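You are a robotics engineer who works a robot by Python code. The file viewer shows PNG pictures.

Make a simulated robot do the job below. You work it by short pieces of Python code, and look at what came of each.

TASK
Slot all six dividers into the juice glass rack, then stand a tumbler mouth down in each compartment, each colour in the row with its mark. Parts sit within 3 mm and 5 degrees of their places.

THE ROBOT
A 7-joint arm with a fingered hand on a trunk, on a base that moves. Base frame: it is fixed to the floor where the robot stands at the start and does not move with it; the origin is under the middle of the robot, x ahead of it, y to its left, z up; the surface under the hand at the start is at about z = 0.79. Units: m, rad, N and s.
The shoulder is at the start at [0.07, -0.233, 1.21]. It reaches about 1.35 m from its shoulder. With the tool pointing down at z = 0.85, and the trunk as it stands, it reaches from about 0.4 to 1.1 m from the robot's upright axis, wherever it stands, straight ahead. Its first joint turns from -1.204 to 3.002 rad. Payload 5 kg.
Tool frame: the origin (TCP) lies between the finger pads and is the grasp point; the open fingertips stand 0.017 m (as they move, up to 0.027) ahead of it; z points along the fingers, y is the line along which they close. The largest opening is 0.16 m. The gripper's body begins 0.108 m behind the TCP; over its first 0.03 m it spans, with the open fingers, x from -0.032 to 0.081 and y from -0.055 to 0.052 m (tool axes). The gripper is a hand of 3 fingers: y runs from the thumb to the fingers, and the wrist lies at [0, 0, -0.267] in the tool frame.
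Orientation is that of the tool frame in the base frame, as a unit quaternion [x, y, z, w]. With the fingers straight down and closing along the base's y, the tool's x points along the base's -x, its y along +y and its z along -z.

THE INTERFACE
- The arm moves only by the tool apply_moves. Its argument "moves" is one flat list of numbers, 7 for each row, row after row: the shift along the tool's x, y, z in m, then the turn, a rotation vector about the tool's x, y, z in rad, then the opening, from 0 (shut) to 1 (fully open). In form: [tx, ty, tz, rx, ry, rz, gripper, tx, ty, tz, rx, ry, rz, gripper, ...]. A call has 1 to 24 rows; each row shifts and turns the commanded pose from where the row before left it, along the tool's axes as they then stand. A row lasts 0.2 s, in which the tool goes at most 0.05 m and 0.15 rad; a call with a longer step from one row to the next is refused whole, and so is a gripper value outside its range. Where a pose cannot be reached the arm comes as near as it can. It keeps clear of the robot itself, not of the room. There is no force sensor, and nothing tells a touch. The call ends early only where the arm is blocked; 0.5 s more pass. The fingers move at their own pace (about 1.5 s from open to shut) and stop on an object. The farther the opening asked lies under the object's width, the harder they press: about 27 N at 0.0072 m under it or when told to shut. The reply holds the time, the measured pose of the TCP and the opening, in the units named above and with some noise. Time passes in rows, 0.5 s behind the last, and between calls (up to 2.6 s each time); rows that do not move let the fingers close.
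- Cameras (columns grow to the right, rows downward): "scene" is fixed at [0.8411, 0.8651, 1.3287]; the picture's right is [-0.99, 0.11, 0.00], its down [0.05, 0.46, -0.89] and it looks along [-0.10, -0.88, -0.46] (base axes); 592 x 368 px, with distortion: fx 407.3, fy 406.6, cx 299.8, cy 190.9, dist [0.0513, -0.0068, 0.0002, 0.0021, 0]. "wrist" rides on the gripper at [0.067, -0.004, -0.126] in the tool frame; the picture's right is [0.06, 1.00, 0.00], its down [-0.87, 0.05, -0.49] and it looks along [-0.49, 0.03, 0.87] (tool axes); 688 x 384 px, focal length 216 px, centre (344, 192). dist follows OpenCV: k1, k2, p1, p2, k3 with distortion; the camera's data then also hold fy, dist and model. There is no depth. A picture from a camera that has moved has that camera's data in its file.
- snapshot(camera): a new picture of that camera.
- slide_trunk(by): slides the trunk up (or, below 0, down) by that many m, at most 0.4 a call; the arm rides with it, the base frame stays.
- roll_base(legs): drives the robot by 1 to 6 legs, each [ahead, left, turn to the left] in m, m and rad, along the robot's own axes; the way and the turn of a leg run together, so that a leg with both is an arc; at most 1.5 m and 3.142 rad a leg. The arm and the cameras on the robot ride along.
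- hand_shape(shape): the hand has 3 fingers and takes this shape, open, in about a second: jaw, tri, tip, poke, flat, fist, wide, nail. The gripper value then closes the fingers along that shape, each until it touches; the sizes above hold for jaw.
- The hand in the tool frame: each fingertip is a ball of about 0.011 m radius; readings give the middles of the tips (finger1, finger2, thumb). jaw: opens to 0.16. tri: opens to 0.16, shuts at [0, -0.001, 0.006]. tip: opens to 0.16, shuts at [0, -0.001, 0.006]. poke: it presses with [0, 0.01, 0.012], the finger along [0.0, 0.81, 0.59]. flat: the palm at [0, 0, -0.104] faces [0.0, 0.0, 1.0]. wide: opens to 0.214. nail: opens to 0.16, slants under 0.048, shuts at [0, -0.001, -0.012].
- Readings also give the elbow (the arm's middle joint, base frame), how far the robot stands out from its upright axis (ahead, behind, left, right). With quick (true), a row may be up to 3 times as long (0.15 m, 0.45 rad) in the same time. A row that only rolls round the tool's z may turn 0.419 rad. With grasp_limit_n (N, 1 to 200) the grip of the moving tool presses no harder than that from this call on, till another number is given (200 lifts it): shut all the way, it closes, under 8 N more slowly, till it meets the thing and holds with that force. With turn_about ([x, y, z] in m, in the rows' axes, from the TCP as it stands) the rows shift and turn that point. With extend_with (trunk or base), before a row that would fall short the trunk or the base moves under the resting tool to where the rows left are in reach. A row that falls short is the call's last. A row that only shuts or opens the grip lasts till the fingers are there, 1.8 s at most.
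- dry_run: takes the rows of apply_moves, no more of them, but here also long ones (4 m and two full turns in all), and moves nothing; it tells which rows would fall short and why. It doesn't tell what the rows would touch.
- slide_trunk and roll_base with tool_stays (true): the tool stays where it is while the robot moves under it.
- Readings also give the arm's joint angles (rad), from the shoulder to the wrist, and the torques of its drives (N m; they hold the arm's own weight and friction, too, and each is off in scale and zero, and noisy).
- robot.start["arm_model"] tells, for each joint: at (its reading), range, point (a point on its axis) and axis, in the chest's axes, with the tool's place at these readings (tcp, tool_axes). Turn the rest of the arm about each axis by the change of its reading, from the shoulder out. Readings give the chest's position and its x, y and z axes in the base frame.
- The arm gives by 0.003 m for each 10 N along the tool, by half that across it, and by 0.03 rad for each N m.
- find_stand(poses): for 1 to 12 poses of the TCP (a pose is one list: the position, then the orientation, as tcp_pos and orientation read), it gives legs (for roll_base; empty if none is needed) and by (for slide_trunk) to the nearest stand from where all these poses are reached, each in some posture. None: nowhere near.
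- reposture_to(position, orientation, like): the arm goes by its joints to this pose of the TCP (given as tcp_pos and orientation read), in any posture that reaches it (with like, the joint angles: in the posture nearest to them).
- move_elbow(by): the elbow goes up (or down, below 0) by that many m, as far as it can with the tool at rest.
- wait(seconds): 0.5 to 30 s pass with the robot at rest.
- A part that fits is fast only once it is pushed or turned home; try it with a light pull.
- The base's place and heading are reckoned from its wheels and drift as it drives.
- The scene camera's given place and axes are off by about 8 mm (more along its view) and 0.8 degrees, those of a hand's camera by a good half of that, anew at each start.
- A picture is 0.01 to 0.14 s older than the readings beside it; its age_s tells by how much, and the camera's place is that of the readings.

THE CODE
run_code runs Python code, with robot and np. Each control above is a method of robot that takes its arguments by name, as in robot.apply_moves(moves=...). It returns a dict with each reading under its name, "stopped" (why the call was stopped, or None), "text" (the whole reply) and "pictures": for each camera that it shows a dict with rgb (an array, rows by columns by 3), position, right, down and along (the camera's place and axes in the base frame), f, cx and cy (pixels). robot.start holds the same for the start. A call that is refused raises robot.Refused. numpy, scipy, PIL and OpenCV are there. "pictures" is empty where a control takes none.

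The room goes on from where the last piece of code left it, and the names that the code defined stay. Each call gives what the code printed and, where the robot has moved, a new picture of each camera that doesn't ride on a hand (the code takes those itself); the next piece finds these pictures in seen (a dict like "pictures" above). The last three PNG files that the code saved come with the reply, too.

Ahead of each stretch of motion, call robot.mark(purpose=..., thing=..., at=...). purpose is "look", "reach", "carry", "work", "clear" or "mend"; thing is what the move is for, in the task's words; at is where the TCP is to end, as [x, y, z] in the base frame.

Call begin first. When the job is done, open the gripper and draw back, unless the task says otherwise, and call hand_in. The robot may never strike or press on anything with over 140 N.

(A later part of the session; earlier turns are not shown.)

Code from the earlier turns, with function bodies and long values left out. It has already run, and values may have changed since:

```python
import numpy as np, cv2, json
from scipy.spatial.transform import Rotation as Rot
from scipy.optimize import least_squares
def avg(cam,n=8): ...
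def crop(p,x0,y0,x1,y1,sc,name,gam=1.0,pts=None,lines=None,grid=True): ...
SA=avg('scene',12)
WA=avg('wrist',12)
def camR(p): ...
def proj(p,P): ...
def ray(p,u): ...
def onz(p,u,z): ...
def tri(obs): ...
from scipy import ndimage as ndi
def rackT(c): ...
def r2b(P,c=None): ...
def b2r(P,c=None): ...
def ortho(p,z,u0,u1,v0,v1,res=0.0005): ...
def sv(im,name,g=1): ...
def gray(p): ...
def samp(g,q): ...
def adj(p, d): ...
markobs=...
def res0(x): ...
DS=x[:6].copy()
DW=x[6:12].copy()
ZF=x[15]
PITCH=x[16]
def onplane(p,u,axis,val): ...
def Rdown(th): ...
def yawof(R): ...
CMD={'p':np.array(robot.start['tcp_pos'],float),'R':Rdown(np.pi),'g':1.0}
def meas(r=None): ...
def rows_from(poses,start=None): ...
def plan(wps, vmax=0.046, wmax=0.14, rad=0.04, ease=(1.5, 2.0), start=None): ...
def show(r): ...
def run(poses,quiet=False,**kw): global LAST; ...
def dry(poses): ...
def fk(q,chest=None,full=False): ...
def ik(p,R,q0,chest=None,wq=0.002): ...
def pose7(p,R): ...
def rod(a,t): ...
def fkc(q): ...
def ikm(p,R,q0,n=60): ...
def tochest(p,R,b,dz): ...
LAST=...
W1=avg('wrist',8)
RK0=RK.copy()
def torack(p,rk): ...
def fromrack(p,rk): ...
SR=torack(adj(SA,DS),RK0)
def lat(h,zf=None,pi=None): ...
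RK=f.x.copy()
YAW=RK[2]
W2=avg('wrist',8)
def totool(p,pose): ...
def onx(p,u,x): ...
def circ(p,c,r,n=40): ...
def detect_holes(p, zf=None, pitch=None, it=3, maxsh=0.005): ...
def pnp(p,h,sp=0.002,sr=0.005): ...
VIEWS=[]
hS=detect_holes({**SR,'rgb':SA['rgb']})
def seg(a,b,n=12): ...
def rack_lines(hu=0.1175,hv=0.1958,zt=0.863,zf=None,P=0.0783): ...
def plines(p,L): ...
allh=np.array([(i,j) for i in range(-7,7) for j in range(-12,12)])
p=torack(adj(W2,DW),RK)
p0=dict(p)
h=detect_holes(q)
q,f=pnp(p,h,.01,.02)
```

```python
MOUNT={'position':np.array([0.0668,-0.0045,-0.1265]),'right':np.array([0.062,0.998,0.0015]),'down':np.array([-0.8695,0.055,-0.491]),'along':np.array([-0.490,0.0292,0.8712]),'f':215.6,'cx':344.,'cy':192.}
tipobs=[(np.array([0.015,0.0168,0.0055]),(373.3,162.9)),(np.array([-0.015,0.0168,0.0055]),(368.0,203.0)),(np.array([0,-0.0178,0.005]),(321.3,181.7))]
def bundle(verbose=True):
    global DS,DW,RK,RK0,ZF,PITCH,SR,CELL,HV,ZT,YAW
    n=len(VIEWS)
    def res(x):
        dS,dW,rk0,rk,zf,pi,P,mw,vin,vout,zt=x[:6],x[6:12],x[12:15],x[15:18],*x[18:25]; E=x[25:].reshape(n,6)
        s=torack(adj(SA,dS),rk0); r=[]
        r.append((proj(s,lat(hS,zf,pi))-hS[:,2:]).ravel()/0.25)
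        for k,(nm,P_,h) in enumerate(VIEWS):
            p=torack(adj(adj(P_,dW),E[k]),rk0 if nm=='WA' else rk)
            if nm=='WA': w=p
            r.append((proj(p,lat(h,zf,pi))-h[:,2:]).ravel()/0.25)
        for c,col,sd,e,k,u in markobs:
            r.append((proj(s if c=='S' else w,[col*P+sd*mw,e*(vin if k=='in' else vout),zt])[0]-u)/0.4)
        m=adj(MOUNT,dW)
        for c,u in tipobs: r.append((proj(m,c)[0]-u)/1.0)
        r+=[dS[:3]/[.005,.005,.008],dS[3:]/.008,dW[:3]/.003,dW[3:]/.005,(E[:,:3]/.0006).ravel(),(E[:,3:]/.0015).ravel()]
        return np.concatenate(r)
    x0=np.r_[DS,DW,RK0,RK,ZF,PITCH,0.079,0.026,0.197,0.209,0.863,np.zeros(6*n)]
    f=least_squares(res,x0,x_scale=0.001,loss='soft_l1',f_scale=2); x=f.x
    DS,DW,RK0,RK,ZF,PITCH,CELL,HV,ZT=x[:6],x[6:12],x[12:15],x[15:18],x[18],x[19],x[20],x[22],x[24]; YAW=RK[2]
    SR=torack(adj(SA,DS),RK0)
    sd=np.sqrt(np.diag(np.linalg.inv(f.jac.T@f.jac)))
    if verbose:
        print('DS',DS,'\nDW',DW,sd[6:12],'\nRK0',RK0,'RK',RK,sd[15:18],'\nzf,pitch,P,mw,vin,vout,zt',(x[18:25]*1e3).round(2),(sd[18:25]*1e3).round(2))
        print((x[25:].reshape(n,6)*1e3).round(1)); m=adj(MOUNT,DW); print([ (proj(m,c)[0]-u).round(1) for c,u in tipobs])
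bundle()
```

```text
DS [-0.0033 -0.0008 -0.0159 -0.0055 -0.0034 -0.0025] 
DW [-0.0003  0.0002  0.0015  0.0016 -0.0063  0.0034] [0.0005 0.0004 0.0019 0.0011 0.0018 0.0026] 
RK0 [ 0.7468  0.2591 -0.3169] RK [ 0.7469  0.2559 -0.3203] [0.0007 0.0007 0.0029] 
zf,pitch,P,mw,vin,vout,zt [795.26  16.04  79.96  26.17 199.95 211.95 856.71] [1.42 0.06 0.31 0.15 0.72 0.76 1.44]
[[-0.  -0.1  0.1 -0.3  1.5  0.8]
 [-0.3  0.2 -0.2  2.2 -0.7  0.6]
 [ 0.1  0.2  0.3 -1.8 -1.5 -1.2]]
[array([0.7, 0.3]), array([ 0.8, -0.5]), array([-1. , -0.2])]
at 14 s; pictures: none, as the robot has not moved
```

```python
ZF=ZF+0.0008; PITCH=0.016; CELL=0.08
def wristrack(P_,seed=None,sp=.002,sr=.005,verbose=True):
    p=torack(adj(P_,DW),RK); h=detect_holes(p,maxsh=.006); q,f=pnp(p,h,sp,sr); h=detect_holes(q); q,f=pnp(p,h,sp,sr)
    if verbose: print('holes',len(h),'rms',round(f.fun[:-6].std()*.2,3),'cam shift mm',((q['position']-p['position'])*1e3).round(1),'mrad',(f.x[3:]@camR(p)*1e3).round(1))
    return q,h
SR,f=pnp(SR,hS,.005,.01); print(f.x)
w2,_=wristrack(W2); wa=pnp(torack(adj(WA,DW),RK0),VIEWS[0][2])[0]; w1,_=wristrack(W1)
def orthoR(p,z,u0,u1,v0,v1,res=0.0005):
    us=np.arange(u0,u1,res); vs=np.arange(v0,v1,res); V,U=np.meshgrid(vs,us)
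    q=proj(p,np.c_[U.ravel(),V.ravel(),np.full(U.size,z)]).astype(np.float32)
    return cv2.remap(p['rgb'].astype(np.float32),q[:,0].reshape(U.shape),q[:,1].reshape(U.shape),cv2.INTER_CUBIC)
def ridge(p,pts,dirn,half=0.006,n=49):
    # centre and width of a bright line across dirn
    o=np.linspace(-half,half,n); g=p['rgb'].astype(float).mean(2); out=[]
    for c in pts:
        q=proj(p,np.array(c)+np.outer(o,dirn))
        if q.min()<1 or q[:,0].max()>g.shape[1]-2 or q[:,1].max()>g.shape[0]-2: out.append((np.nan,)*3); continue
        v=ndi.map_coordinates(g,[q[:,1],q[:,0]],order=3); k=v.argmax(); mx=v[k]
        lo=v[:k+1].min(); hi=v[k:].min()
        if min(mx-lo,mx-hi)<40 or mx<150: out.append((np.nan,)*3); continue
        a=k
        while v[a]>(mx+lo)/2: a-=1
        b=k
        while v[b]>(mx+hi)/2: b+=1
        ea=np.interp((mx+lo)/2,[v[a],v[a+1]],[o[a],o[a+1]]); eb=np.interp((mx+hi)/2,[v[b],v[b-1]],[o[b],o[b-1]])
        out.append(((ea+eb)/2,eb-ea,mx))
    return np.array(out)
def rfit(x,y,deg=1):
    m=np.isfinite(y)
    for _ in range(4):
        c=np.polyfit(x[m],y[m],deg); e=y-np.polyval(c,x); sg=max(1.5*np.nanmedian(abs(e[m])),5e-5); m=np.isfinite(y)&(abs(e)<3*sg)
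    return c,m.sum(),sg
s=dict(SR); s['rgb']=SA['rgb']
for zt in (0.855,0.857):
  print('zt',zt)
  for k in range(6):
    u0=0.1715+0.034*k; vs=np.arange(-0.13,0.06,0.002) if k not in(0,3) else np.arange(-0.2,0.13,0.002); o=''
    for nm,p in (('scene',s),('w1',w1),('w2',w2)):
        us=u0-0.024*(vs+0.036); r=ridge(p,np.c_[us,vs,np.full(len(vs),zt)],[1,0,0],0.008)
        c,n,sg=rfit(vs+0.036,us+r[:,0]); o+=f' {nm}: u {c[1]*1e3:.1f} sl {c[0]:.4f} n{n} w {np.nanmedian(r[:,1])*1e3:.1f} |'
    print(k,o)
sv(np.vstack([orthoR(s,0.856,.11,.36,-.26,.2,.0004),orthoR(w2,0.856,.11,.36,-.26,.2,.0004)]),'b.png',1)
```

```text
[-0.0003 -0.0005  0.0017 -0.0003  0.0004 -0.0004]
holes 146 rms 0.124 cam shift mm [-0.6  0.5  0. ] mrad [ 2.1 -2.   0.3]
holes 273 rms 0.09 cam shift mm [ 1.1 -0.2  0.4] mrad [-1.2  3.1 -1. ]
zt 0.855
0  scene: u 173.0 sl -0.0242 n151 w 3.9 | w1: u 173.4 sl -0.0237 n116 w 6.1 | w2: u 172.4 sl -0.0239 n115 w 4.8 |
1  scene: u 206.9 sl -0.0244 n95 w 4.0 | w1: u 207.2 sl -0.0243 n89 w 6.4 | w2: u 206.9 sl -0.0230 n60 w 4.6 |
2  scene: u 240.9 sl -0.0247 n95 w 4.0 | w1: u 241.0 sl -0.0246 n84 w 6.8 | w2: u 241.2 sl -0.0236 n68 w 4.4 |
3  scene: u 274.9 sl -0.0243 n138 w 4.1 | w1: u 274.7 sl -0.0233 n99 w 7.0 | w2: u 275.5 sl -0.0235 n63 w 4.3 |
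4  scene: u 308.9 sl -0.0246 n95 w 4.2 | w1: u 308.6 sl -0.0248 n73 w 7.3 | w2: u 309.8 sl -0.0240 n78 w 4.3 |
code21:32: RankWarning: Polyfit may be poorly conditioned
  c=np.polyfit(x[m],y[m],deg); e=y-np.polyval(c,x); sg=max(1.5*np.nanmedian(abs(e[m])),5e-5); m=np.isfinite(y)&(abs(e)<3*sg)
code21:32: RankWarning: Polyfit may be poorly conditioned
  c=np.polyfit(x[m],y[m],deg); e=y-np.polyval(c,x); sg=max(1.5*np.nanmedian(abs(e[m])),5e-5); m=np.isfinite(y)&(abs(e)<3*sg)
code21:32: RankWarning: Polyfit may be poorly conditioned
  c=np.polyfit(x[m],y[m],deg); e=y-np.polyval(c,x); sg=max(1.5*np.nanmedian(abs(e[m])),5e-5); m=np.isfinite(y)&(abs(e)<3*sg)
code21:32: RankWarning: Polyfit may be poorly conditioned
  c=np.polyfit(x[m],y[m],deg); e=y-np.polyval(c,x); sg=max(1.5*np.nanmedian(abs(e[m])),5e-5); m=np.isfinite(y)&(abs(e)<3*sg)
5  scene: u 342.8 sl -0.0252 n93 w 4.2 | w1: u 172.1 sl -4.3024 n1 w 8.9 | w2: u 344.1 sl -0.0241 n81 w 4.2 |
zt 0.857
0  scene: u 171.9 sl -0.0242 n151 w 3.9 | w1: u 171.1 sl -0.0234 n117 w 6.2 | w2: u 172.4 sl -0.0239 n115 w 4.8 |
1  scene: u 205.8 sl -0.0244 n95 w 4.0 | w1: u 204.7 sl -0.0240 n89 w 6.5 | w2: u 206.5 sl -0.0232 n60 w 4.5 |
2  scene: u 239.6 sl -0.0247 n95 w 4.0 | w1: u 238.4 sl -0.0241 n84 w 6.7 | w2: u 240.4 sl -0.0236 n68 w 4.3 |
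3  scene: u 273.4 sl -0.0243 n139 w 4.1 | w1: u 272.0 sl -0.0230 n100 w 7.0 | w2: u 274.3 sl -0.0237 n63 w 4.2 |
4  scene: u 307.2 sl -0.0247 n95 w 4.2 | w1: u 305.7 sl -0.0242 n73 w 7.1 | w2: u 308.3 sl -0.0240 n77 w 4.2 |
5  scene: u 341.0 sl -0.0253 n90 w 4.2 | w1: u 358.8 sl 0.4235 n2 w 9.9 | w2: u 342.2 sl -0.0248 n71 w 4.2 |
at 14 s; pictures: b.png
```

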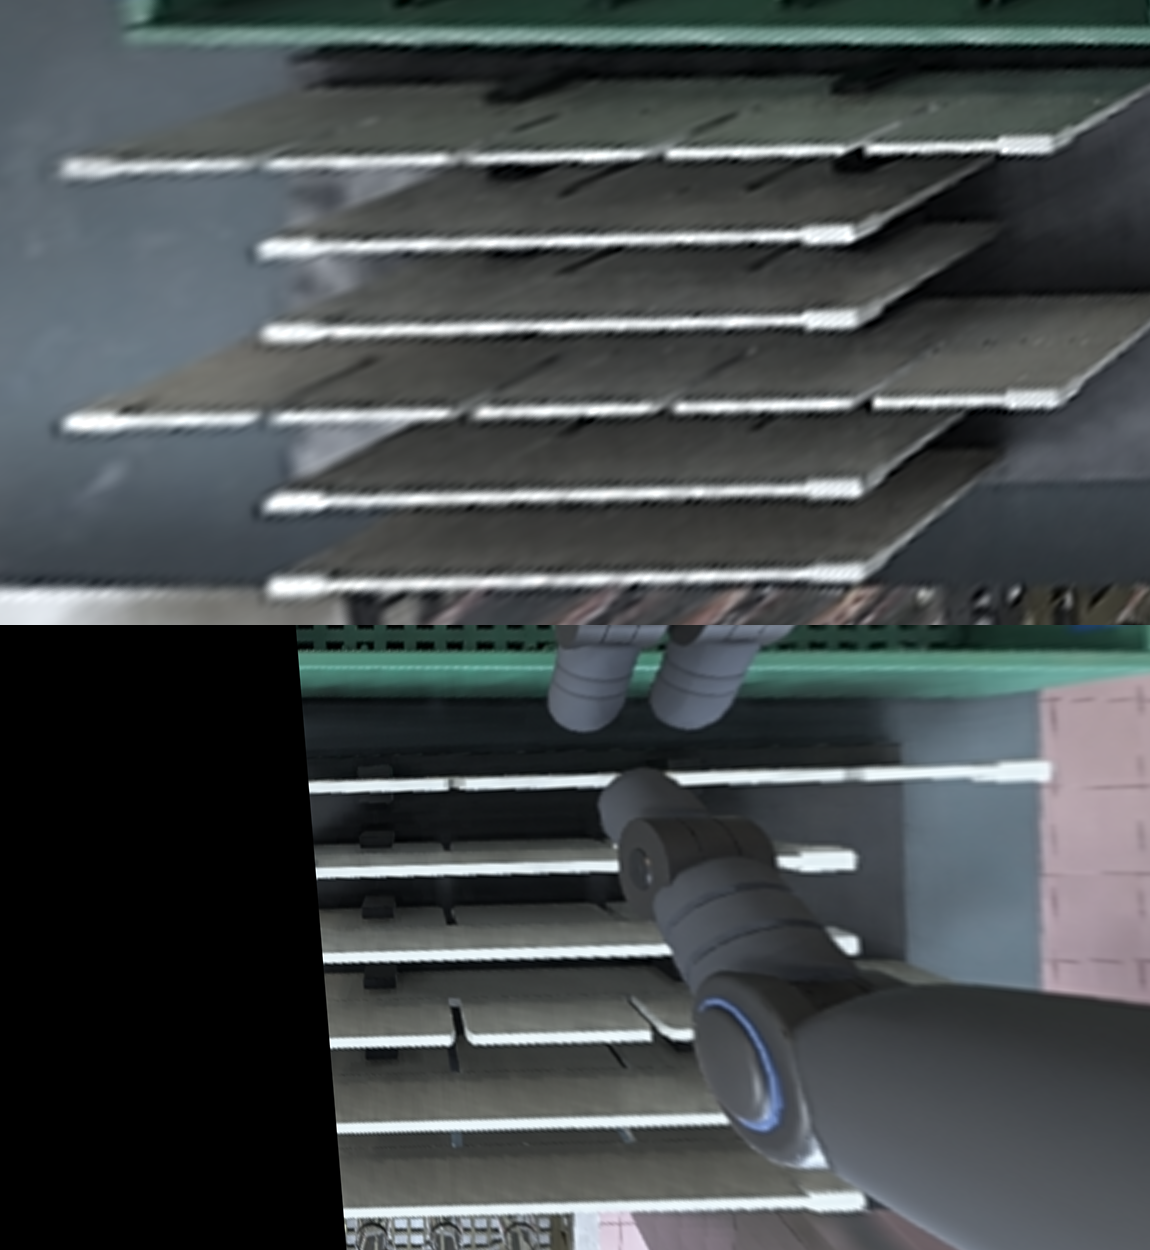

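```python
def toolfromcam(q):
    m=adj(MOUNT,DW); R=camR(q).T@camR(m); return np.array(q['position'])-R@m['position'],R
def tilt(R):  # yaw (deg) and lean of the tool axis, mrad
    return round(np.degrees(yawof(R)),2),(R[:2,2]*1e3).round(1)
tp,tR=toolfromcam(w2); print(tp,tilt(tR)); mp,mR=meas(); RR=rackT(RK)[0]; print(b2r(mp),tilt(RR.T@mR),'cmd',b2r(CMD['p']),tilt(RR.T@CMD['R']))
OFF={'p':np.zeros(3),'R':np.eye(3)}   # true (rack frame) minus commanded
def setoff(tp,tR):
    RR=rackT(RK)[0]; OFF['p']=tp-b2r(CMD['p'])[0]; OFF['R']=tR@(RR.T@CMD['R']).T
    print('OFF mm',(OFF['p']*1e3).round(1),'mrad',(Rot.from_matrix(OFF['R']).as_rotvec()*1e3).round(1))
def W(p,R,g,*v):
    # a wanted true pose in the rack frame -> a waypoint to command
    if np.isscalar(R): R=Rdown(R)
    return (r2b(np.array(p)-OFF['p'])[0],rackT(RK)[0]@OFF['R'].T@R,g,*v)
setoff(tp,tR)
THD=-np.pi/2+0.0243
ps=plan([W([0.1726,-0.038,0.885],THD,0.056,0.025),W([0.1726,-0.038,0.854],THD,0.056,0.012)],rad=0.01); print(len(ps))
run(ps)
W3=avg('wrist',6); S3=avg('scene',6); w3,h3=wristrack(W3); tp,tR=toolfromcam(w3); print(tp,tilt(tR)); print(LAST['fingertips'])
crop(W3,220,60,480,340,4.5,'a.png',0.9); crop(S3,180,190,290,290,11,'b.png',0.7)
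```

```text
[ 0.1628 -0.0309  0.9141] (np.float64(-88.51), array([-0.7,  1.3]))
[[ 0.1624 -0.0319  0.9138]] (np.float64(-88.48), array([-2.8, -0.5])) cmd [[ 0.1651 -0.034   0.912 ]] (np.float64(-88.48), array([0., 0.]))
OFF mm [-2.3  3.2  2.1] mrad [ 1.3  0.7 -0.4]
6
t 15.1 stop None tcp [0.8982 0.1629 0.8555] rack [ 0.1729 -0.0407  0.8555] err mm [-1.7  1.1  3.6] mrad [0.3 1.9 1.8] w 0.0088 
  q [1.576, 0.609, -2.185, 1.466, -0.963, 0.059, -0.145] tq [51.92, -1.53, 11.74, -4.33, 0.31, 0.32, -0.37] base [0.0276, 0.2481, 0.26]
holes 112 rms 0.117 cam shift mm [ 0.1  0.1 -0.7] mrad [ 0.6 -2.  -1.4]
[ 0.1744 -0.0385  0.854 ] (np.float64(-88.49), array([-1.3,  1.2]))
[[0.0158, 0.0146, 0.0075], [-0.0141, 0.015, 0.0063], [-0.0003, -0.016, 0.0049]]
at 15 s; pictures: scene, a.png, b.png
```

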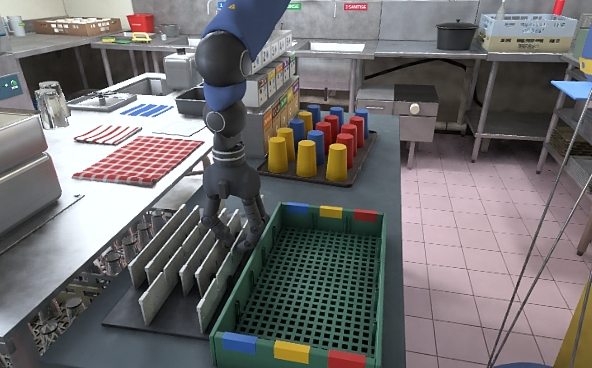

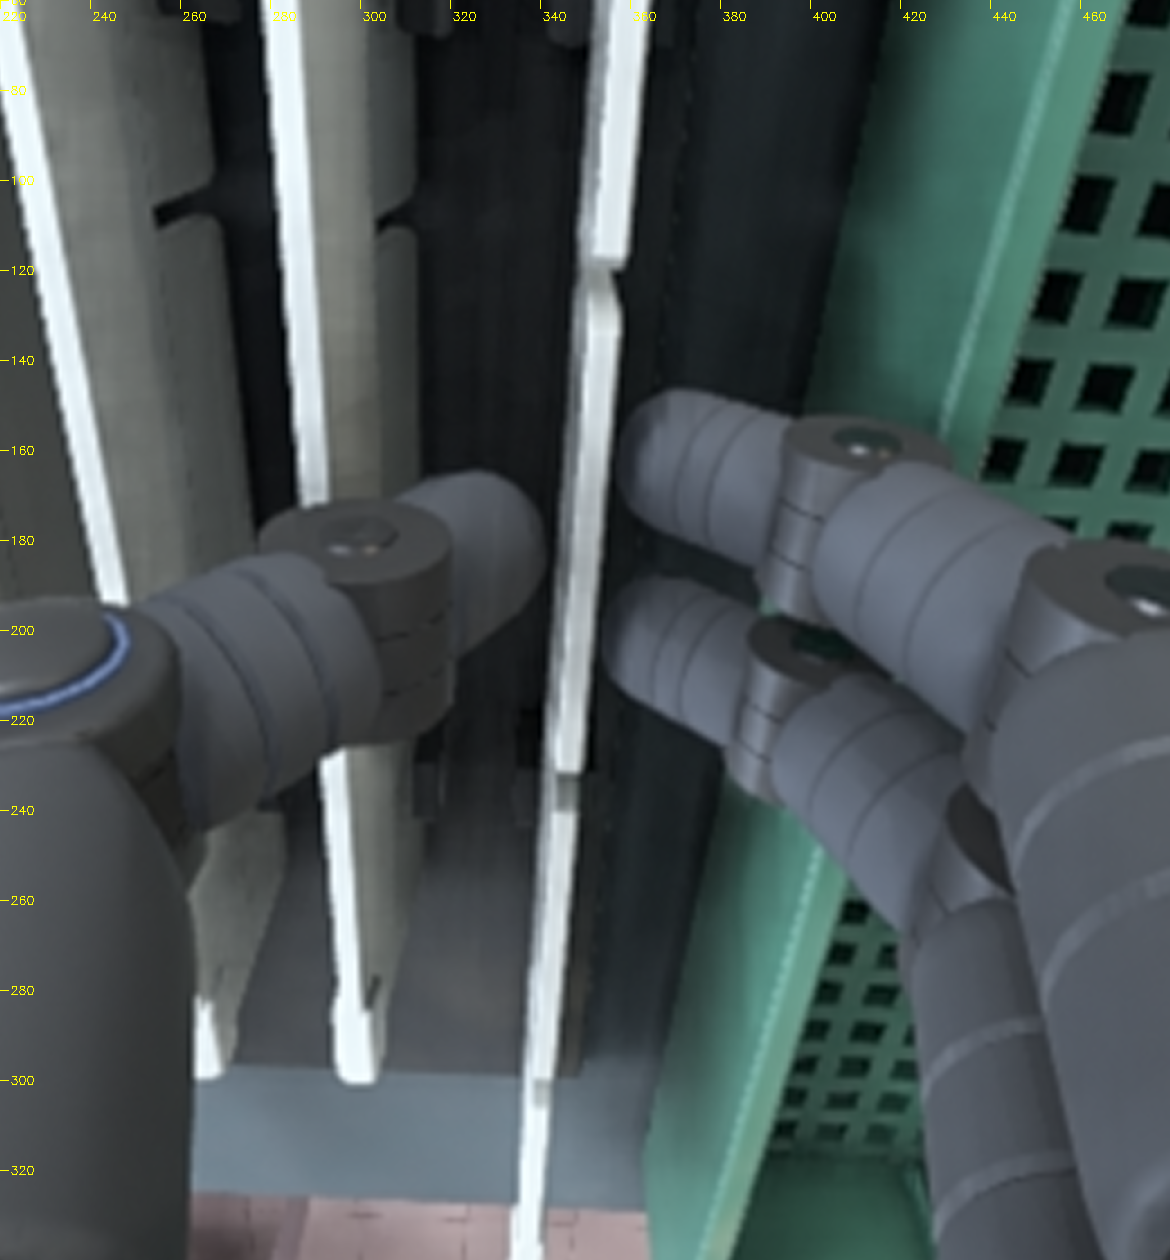

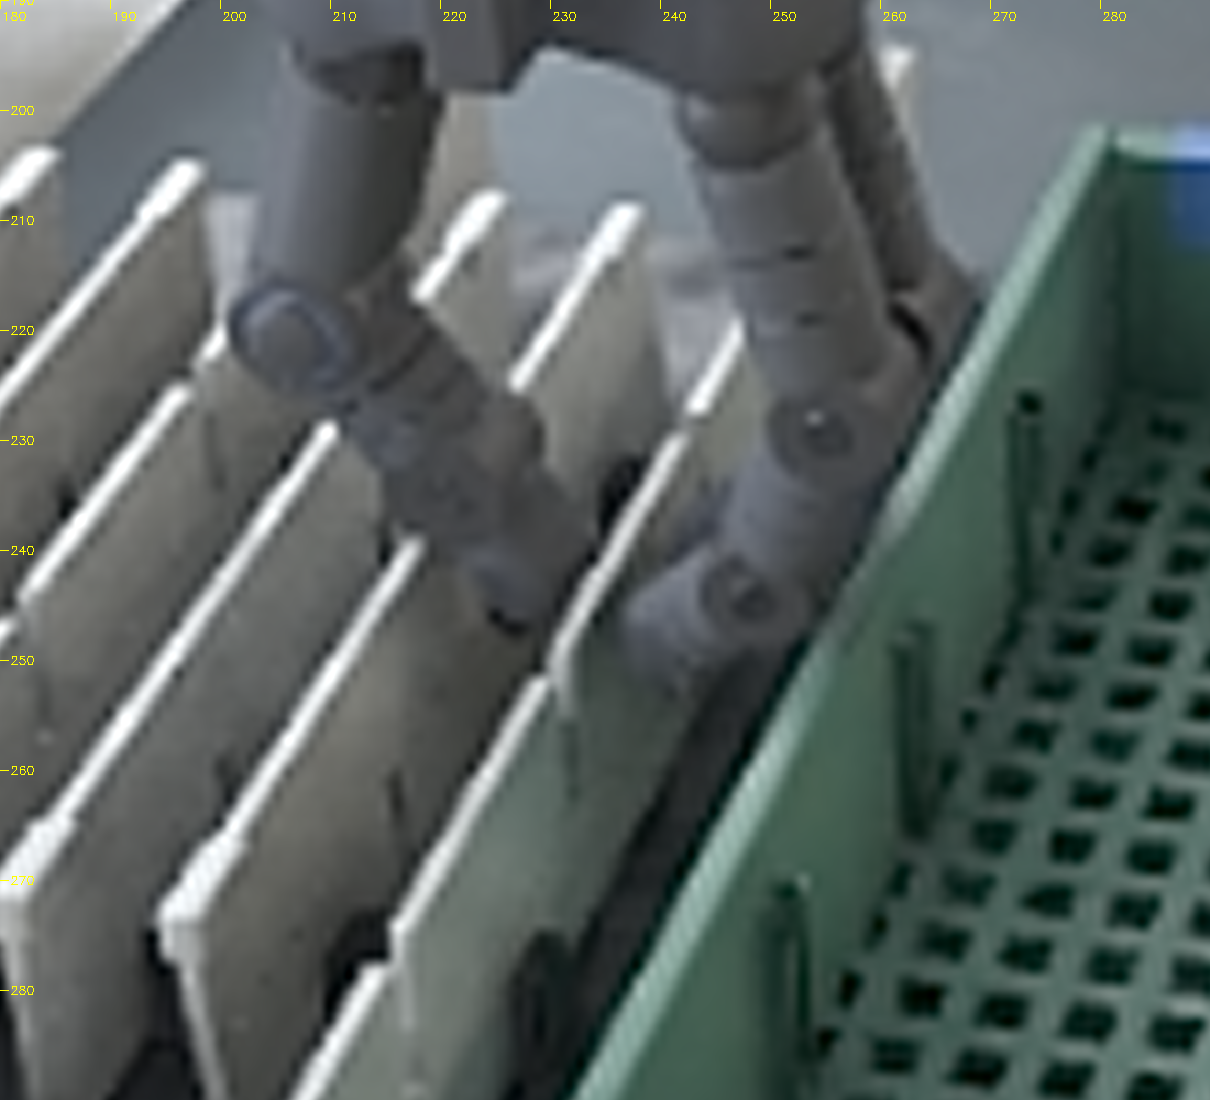

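```python
def scenerack(P_):
    s=dict(SR); s['rgb']=P_['rgb']; return s
def standcheck(P_,ks=range(6),zt=0.8555):
    s=scenerack(P_)
    for k in ks:
        u0=0.1727+0.034*k; vs=np.arange(-0.13,0.06,0.002) if k not in(0,3) else np.arange(-0.2,0.13,0.002)
        us=u0-0.024*(vs+0.036); r=ridge(s,np.c_[us,vs,np.full(len(vs),zt)],[1,0,0],0.008)
        c,n,sg=rfit(vs+0.036,us+r[:,0]); print(k,f'u {c[1]*1e3:.1f} sl {c[0]:.4f} n{n}',end=' | ')
    print()
standcheck(SA); standcheck(S3)
print(totool(W3,meas())['position'])
```

```text
0 u 172.7 sl -0.0242 n150 | 1 u 206.6 sl -0.0243 n93 | 2 u 240.6 sl -0.0246 n95 | 3 u 274.5 sl -0.0243 n138 | 4 u 308.5 sl -0.0246 n95 | 5 u 342.4 sl -0.0254 n92 | 
0 u 172.7 sl -0.0240 n107 | 1 u 210.2 sl -0.0247 n66 | 2 u 240.6 sl -0.0249 n70 | 3 u 274.5 sl -0.0242 n93 | 4 u 308.5 sl -0.0247 n95 | 5 u 342.4 sl -0.0254 n92 | 
[ 0.0651 -0.0059 -0.1255]
at 15 s; pictures: none, as the robot has not moved
```

```python
setoff(tp,tR)
a=W([0.1728,-0.038,0.854],THD,0.056)
run([a,(a[0],a[1],0.0)],quiet=True); print(LAST['gripper_width'],LAST['fingertips'])
robot.mark(purpose='carry',thing='first long divider',at=[float(v) for v in r2b([-0.04,0,0.855])[0]])
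ps=plan([W([0.1728,-0.038,0.89],THD,0.0,0.016),W([0.1728,-0.038,0.932],THD,0.0,0.025)],rad=0.01); run(ps)
W4=avg('wrist',6); S4=avg('scene',6); w4,h4=wristrack(W4); tp,tR=toolfromcam(w4); print(tp,tilt(tR)); print(LAST['fingertips']); standcheck(S4,range(1,6))
crop(W4,0,0,688,384,2,'a.png',0.9); crop(S4,170,140,310,320,7,'b.png',0.7)
```

```text
OFF mm [-0.5  2.7  2.1] mrad [2.5 2.1 1.7]
0.0002 [[0.0153, 0.0092, 0.006], [-0.0148, 0.0093, 0.0054], [0.0006, -0.011, 0.0039]]
t 17.9 stop None tcp [0.8976 0.1649 0.9329] rack [ 0.1717 -0.039   0.9329] err mm [-1.   2.1  3. ] mrad [3.4 4.  3.9] w 0.0002 
  q [1.698, 0.648, -2.175, 1.567, -1.044, 0.098, -0.103] tq [52.43, -5.56, 13.93, -3.39, 0.26, 0.29, -0.12] base [0.0276, 0.2481, 0.26]
holes 150 rms 0.119 cam shift mm [1.  0.4 0. ] mrad [-0.  -0.6 -0.1]
[ 0.1712 -0.0382  0.9329] (np.float64(-88.5), array([-1.1,  1.6]))
[[0.0153, 0.0092, 0.006], [-0.0148, 0.0093, 0.0054], [0.0006, -0.011, 0.0039]]
Traceback (most recent call last):
  File "code24", line 7, in <module>
    W4=avg('wrist',6); S4=avg('scene',6); w4,h4=wristrack(W4); tp,tR=toolfromcam(w4); print(tp,tilt(tR)); print(LAST['fingertips']); standcheck(S4,range(1,6))
                                                                                                                                     ~~~~~~~~~~^^^^^^^^^^^^^^^
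  File "code23", line 9, in standcheck
    c,n,sg=rfit(vs+0.036,us+r[:,0]); print(k,f'u {c[1]*1e3:.1f} sl {c[0]:.4f} n{n}',end=' | ')
           ~~~~^^^^^^^^^^^^^^^^^^^^
  File "code21", line 32, in rfit
    c=np.polyfit(x[m],y[m],deg); e=y-np.polyval(c,x); sg=max(1.5*np.nanmedian(abs(e[m])),5e-5); m=np.isfinite(y)&(abs(e)<3*sg)
TypeError: expected non-empty vector for x
at 18 s; pictures: scene
```

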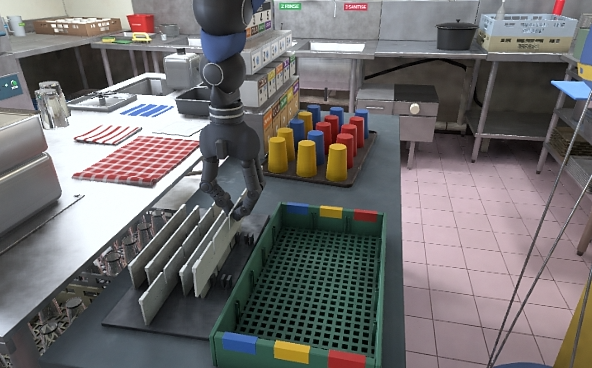

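```python
crop(W4,220,0,480,384,3.5,'a.png',0.9); crop(S4,170,140,310,320,7,'b.png',0.7)
def div_lines(c,R,L,H=0.0595,T=0.004):
    # c: middle of the top edge; R columns: along, across, down
    out=[]
    for y in (-T/2,T/2):
        k=np.array([(-L/2,y,0),(L/2,y,0),(L/2,y,H),(-L/2,y,H),(-L/2,y,0)])
        out+=[seg(c+R@k[i],c+R@k[i+1],40) for i in range(4)]
    return out
cT=tp+tR@np.array([0,0,-0.0015]); s4=scenerack(S4)
crop(S4,170,140,310,320,7,'c.png',0.7,lines=plines(s4,div_lines(cT,tR,0.396)))
```

```text
at 18 s; pictures: a.png, b.png, c.png
```

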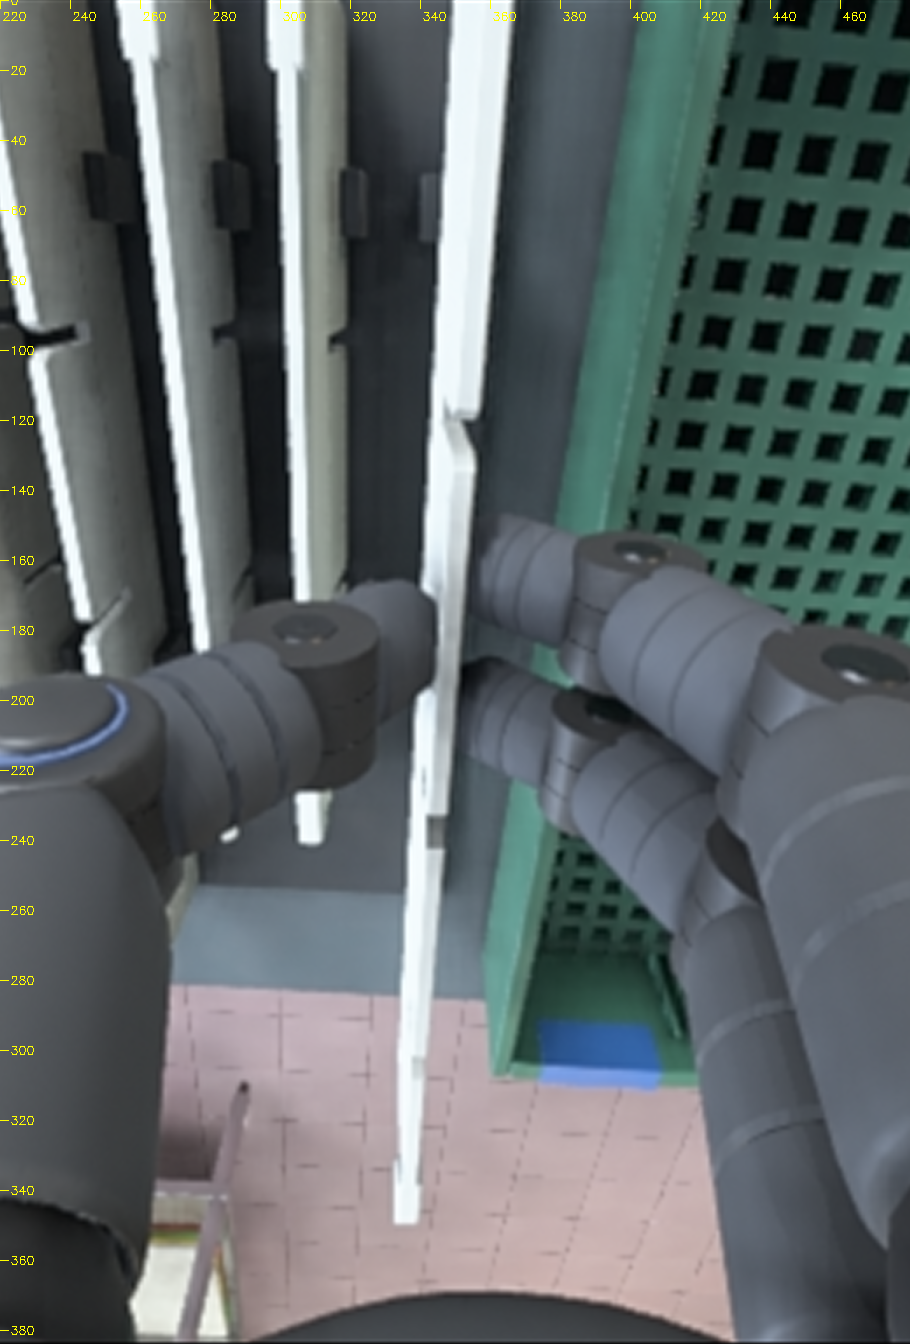

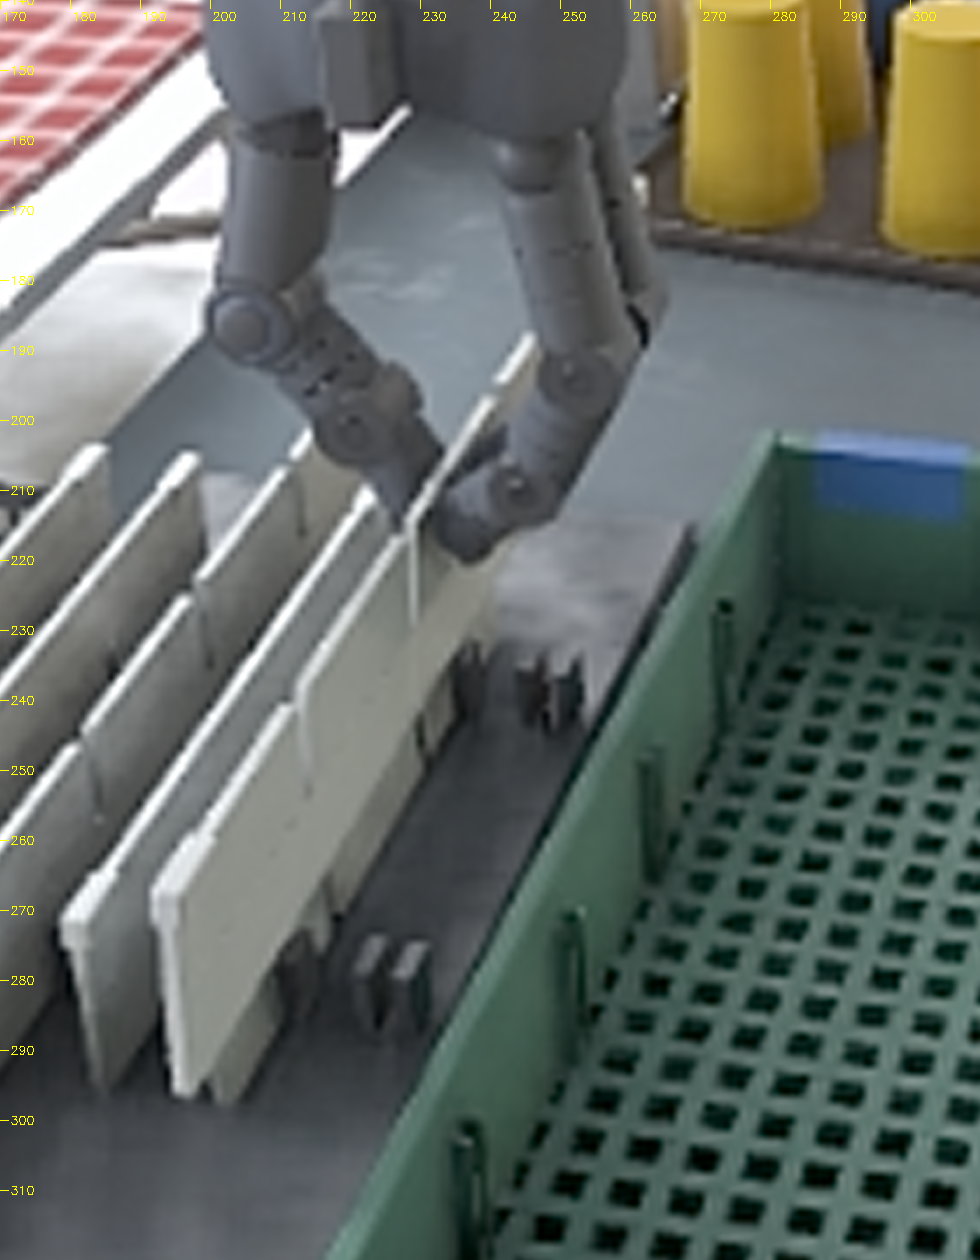

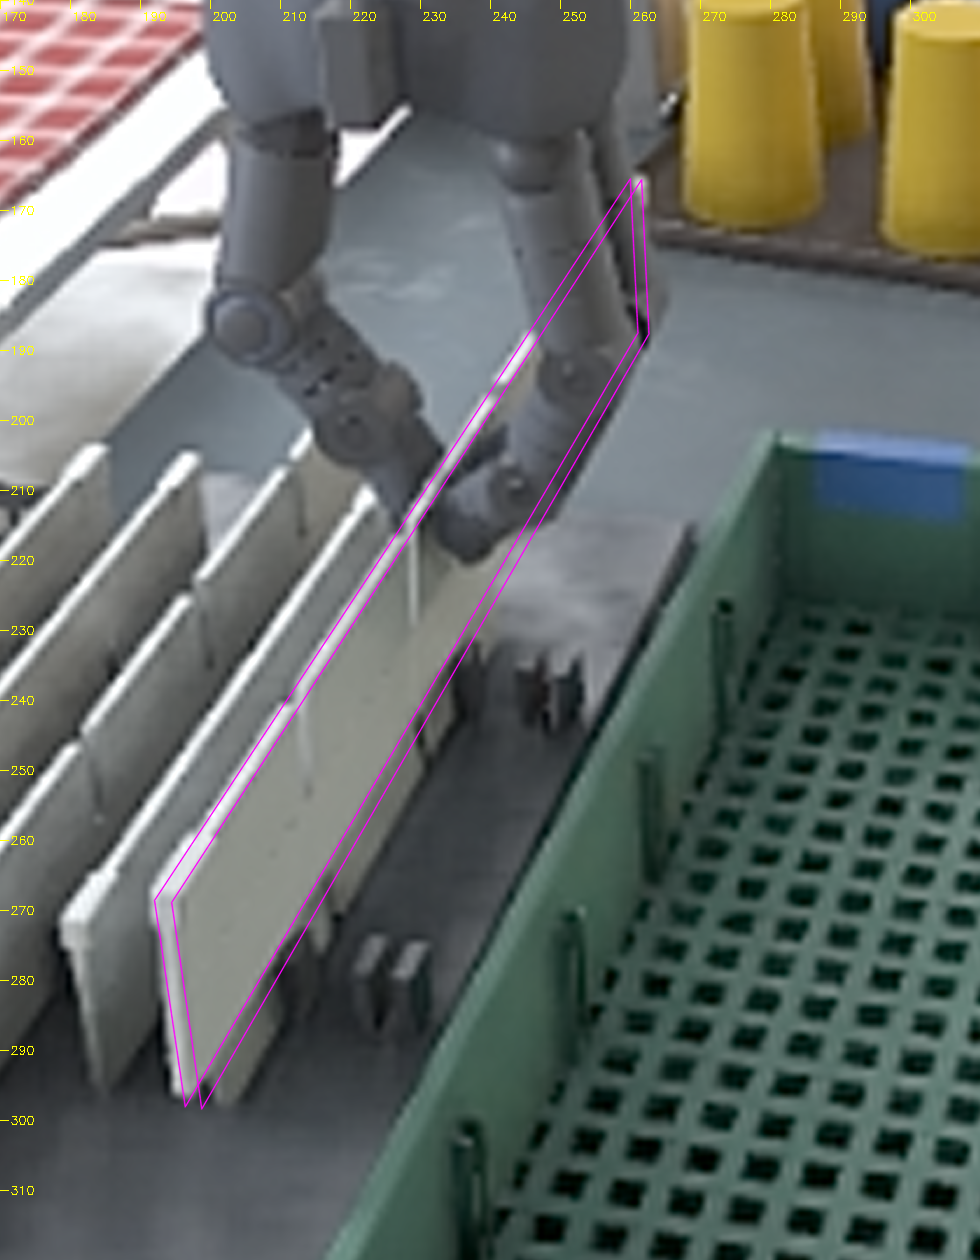

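```python
def edge_row(g,y,xa,xb,sign):
    xs=np.arange(xa,xb,0.1); v=ndi.map_coordinates(g,[np.full(len(xs),y),xs],order=3); d=np.gradient(ndi.gaussian_filter1d(v,4))*sign
    k=d.argmax(); return xs[k],d[k]*10
def inhand_lat(P_,rows,zt=-0.002,H=0.058,T=0.004,xw=16):
    m=adj(MOUNT,DW); g=P_['rgb'].astype(float)[...,0]; Ls=[];Rs=[]
    xx=np.linspace(0.1,-0.25,200); cl=proj(m,np.c_[xx,0*xx,0*xx+zt])
    for y in rows:
        xc=np.interp(y,cl[:,1],cl[:,0]); a,ga=edge_row(g,y,xc-xw,xc+2,1); b,gb=edge_row(g,y,xc-3,xc+xw,-1)
        if ga>12: Ls.append((a+0.12,y))
        if gb>12: Rs.append((b-0.12,y))
    out={}
    for nm,U in (('left',Ls),('right',Rs)):
        for z in (zt,zt+H):
            Q=onz(m,U,z); c,n,sg=rfit(Q[:,0],Q[:,1]); out[nm,z>0.02]=c
            print(nm,'top' if z==zt else 'bottom',f'y0 {c[1]*1e3:.2f} slope {c[0]*1e3:.1f} n {n}/{len(rows)} sg {sg*1e3:.2f}')
    return out
o=inhand_lat(W4,list(range(5,112,2))+list(range(246,296,2))+list(range(310,328,2)))
m=adj(MOUNT,DW)
for z in (-0.0015,-0.003): print(z,onz(m,[(354,119.3),(354,130),(344,233),(339,302),(336,349.3)],z)[:,0])
print('W3',onz(m,[(354,119.5),(354,130),(344,231.5),(339,300)],-0.0015)[:,0])
# side view of the other long divider and the short ones, for the profile
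def sideview(p,u0,sl,v0,v1,z0,z1,res=0.0002):
    vs=np.arange(v0,v1,res); zs=np.arange(z1,z0,-res); V,Z=np.meshgrid(vs,zs)
    q=proj(p,np.c_[u0+sl*(V.ravel()+0.036),V.ravel(),Z.ravel()]).astype(np.float32)
    return cv2.remap(p['rgb'].astype(np.float32),q[:,0].reshape(V.shape),q[:,1].reshape(V.shape),cv2.INTER_CUBIC)
sv(np.vstack([sideview(w3,0.2745-0.002,-0.0243,-0.14,0.04,0.79,0.87,.00015),sideview(w3,0.2406-0.002,-0.0243,-0.14,0.04,0.79,0.87,.00015)]),'a.png',.7)
sv(np.vstack([sideview(s,0.1727-0.002,-0.0243,-0.25,0.18,0.785,0.87,.0003),sideview(s,0.2745-0.002,-0.0243,-0.25,0.18,0.785,0.87,.0003),sideview(s4,0.171-0.002,-0.0243,-0.25,0.18,0.864,0.949,.0003)]),'b.png',.7)
```

```text
left top y0 -4.55 slope -0.8 n 80/88 sg 0.12
left bottom y0 -4.47 slope -0.8 n 80/88 sg 0.18
right top y0 2.82 slope 0.7 n 85/88 sg 0.07
right bottom y0 6.41 slope 0.7 n 85/88 sg 0.10
-0.0015 [ 0.0429  0.037  -0.0382 -0.1201 -0.205 ]
-0.003 [ 0.0431  0.0374 -0.0369 -0.1178 -0.2018]
W3 [ 0.0428  0.037  -0.0367 -0.1171]
at 18 s; pictures: a.png, b.png
```

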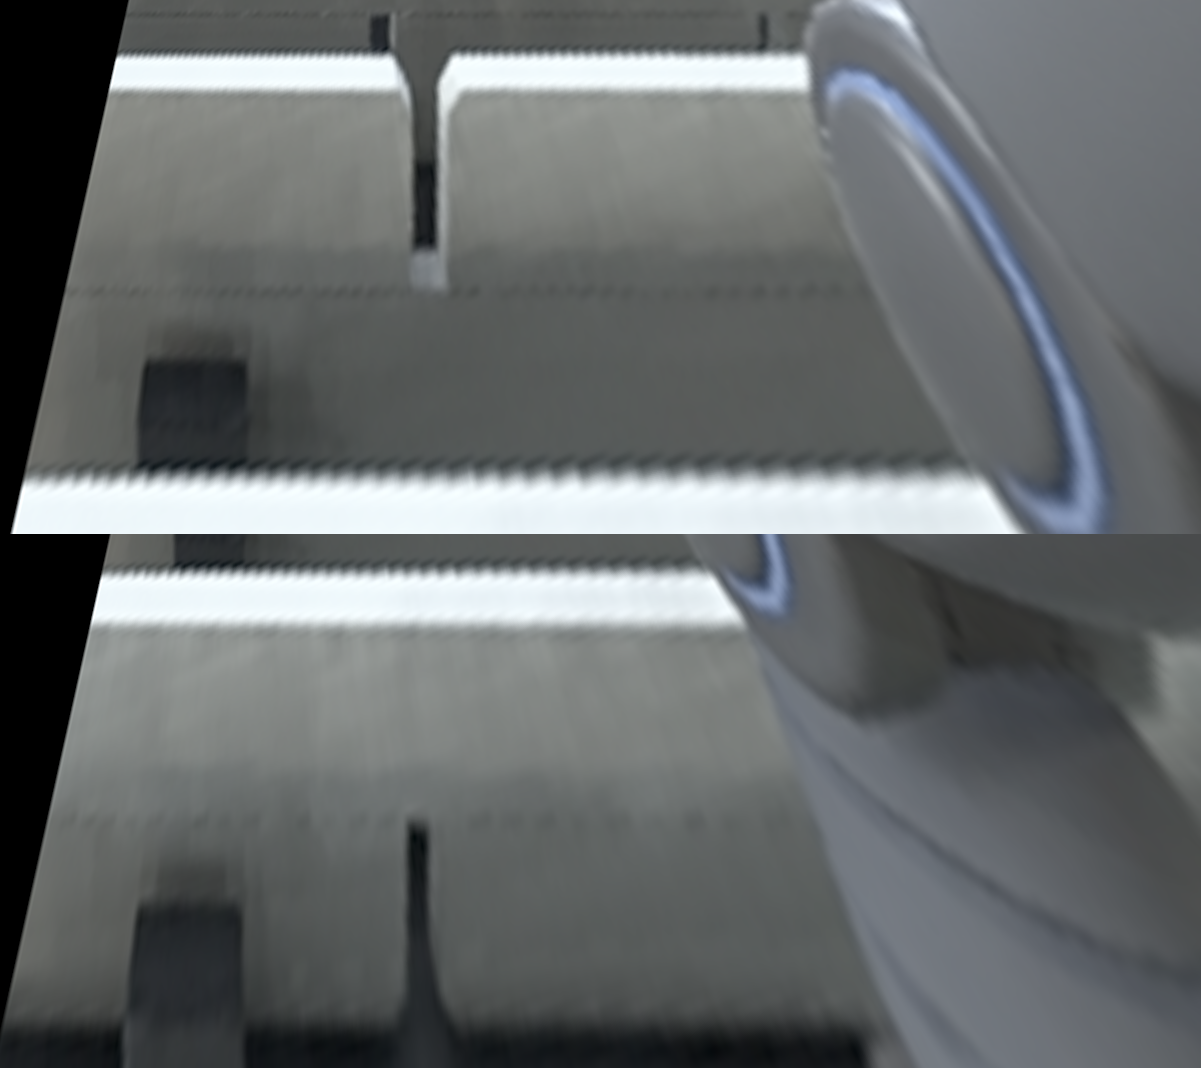

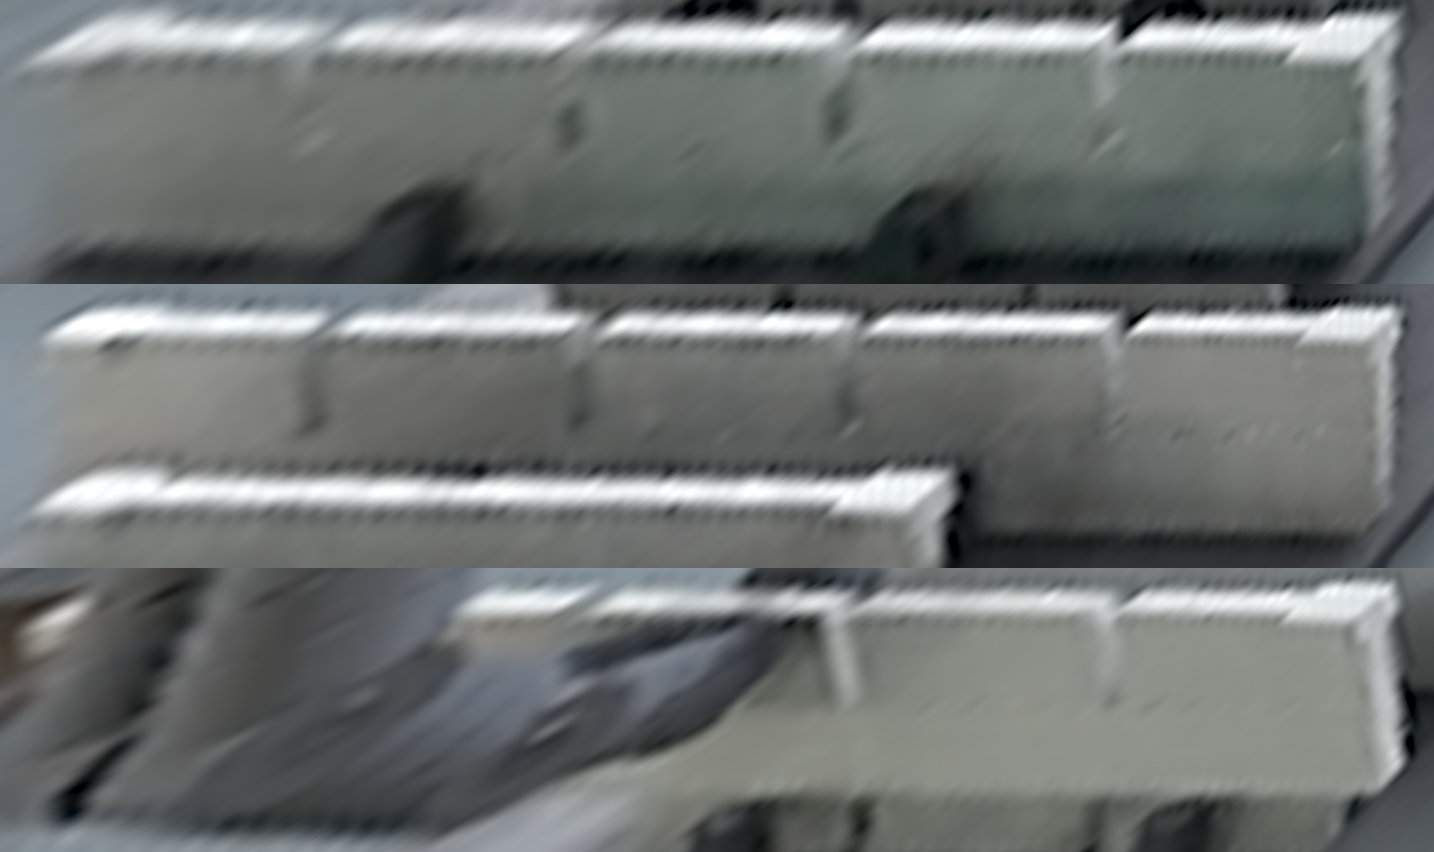

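```python
def sethold(c,yaw,pitch,roll):
    # c: top middle in the tool frame; yaw=dy/dx, pitch=dz/dx, roll=dy/dz
    a=np.array([1,yaw,pitch]); a/=np.linalg.norm(a); d=np.array([0,roll,1.]); d-=a*(a@d); d/=np.linalg.norm(d)
    global HC,HR; HC=np.array(c); HR=np.c_[a,np.cross(d,a),d]
def WD(top,th,g=0.0,*v):
    R=Rdown(th)@HR.T; return W(np.array(top)-R@HC,R,g,*v)
def held(tp,tR):
    c=tp+tR@HC; R=tR@HR; return c,R
def report(tp,tR,L):
    c,R=held(tp,tR)
    print('top mid',(c*1e3).round(1),'bottom ends',((c+R@[L/2,0,.06])*1e3).round(1),((c+R@[-L/2,0,.06])*1e3).round(1),tilt(R))
sethold([0,0.0008,-0.0035],0.0,0.006,-0.055)
setoff(tp,tR); report(tp,tR,.396)
ps=plan([WD([-0.04,0,0.94],-np.pi/2,0.0,0.035),WD([-0.04,0,0.924],-np.pi/2,0.0,0.015)],rad=0.015); print(len(ps)); run(ps)
def look(n=6):
    global Wc,Sc,wc,sc,tp,tR
    Wc=avg('wrist',n); Sc=avg('scene',n); wc,h=wristrack(Wc); sc=scenerack(Sc); tp,tR=toolfromcam(wc); print('tool',(tp*1e3).round(1),tilt(tR)); return h
h=look(); VIEWS.append(('W3',W3,h3)); VIEWS.append(('W4',W4,h4)); VIEWS.append(('W5',Wc,h)); report(tp,tR,.396)
o=inhand_lat(Wc,list(range(5,112,2))+list(range(246,296,2))+list(range(310,328,2)),zt=-0.0035)
c,R=held(tp,tR)
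crop(Wc,250,220,430,384,7,'a.png',0.9); crop(Sc,280,160,400,368,6,'b.png',0.7); crop(Sc,280,160,400,368,6,'c.png',0.7,lines=plines(sc,div_lines(c,R,.396,.06)+rack_lines(.12,.2,.857,P=.08)))
```

```text
OFF mm [-2.1  2.5  3. ] mrad [4.1 3.1 3.6]
top mid [170.4 -38.3 936.4] bottom ends [ 178.8 -235.7  874.9] [168.5 160.2 878. ] (np.float64(-88.5), array([53.7,  9. ]))
9
t 20.1 stop None tcp [0.7093 0.2669 0.9197] rack [-0.0391 -0.0014  0.9197] err mm [-1.4  1.6  2.2] mrad [-0.4 -3.2 -1.5] w 0.0002 
  q [1.646, 0.578, -2.112, 1.908, -1.073, -0.052, 0.298] tq [49.28, -2.54, 12.84, -0.72, 0.3, 0.66, -0.32] base [0.0277, 0.2481, 0.26]
holes 126 rms 0.119 cam shift mm [ 2.   0.1 -0.3] mrad [0.5 1.8 0.1]
tool [-38.7  -0.4 918.8] (np.float64(-90.32), array([-53.3,  -8.8]))
top mid [-39.3  -0.4 922.4] bottom ends [ -40.3 -198.6  863. ] [-38.  197.4 861.7] (np.float64(-90.34), array([ 1.6, -3.1]))
left top y0 -4.81 slope -1.1 n 79/88 sg 0.16
left bottom y0 -4.87 slope -1.1 n 79/88 sg 0.23
right top y0 2.84 slope -0.4 n 88/88 sg 0.13
right bottom y0 6.45 slope -0.4 n 88/88 sg 0.19
at 20 s; pictures: scene, a.png, b.png, c.png
```

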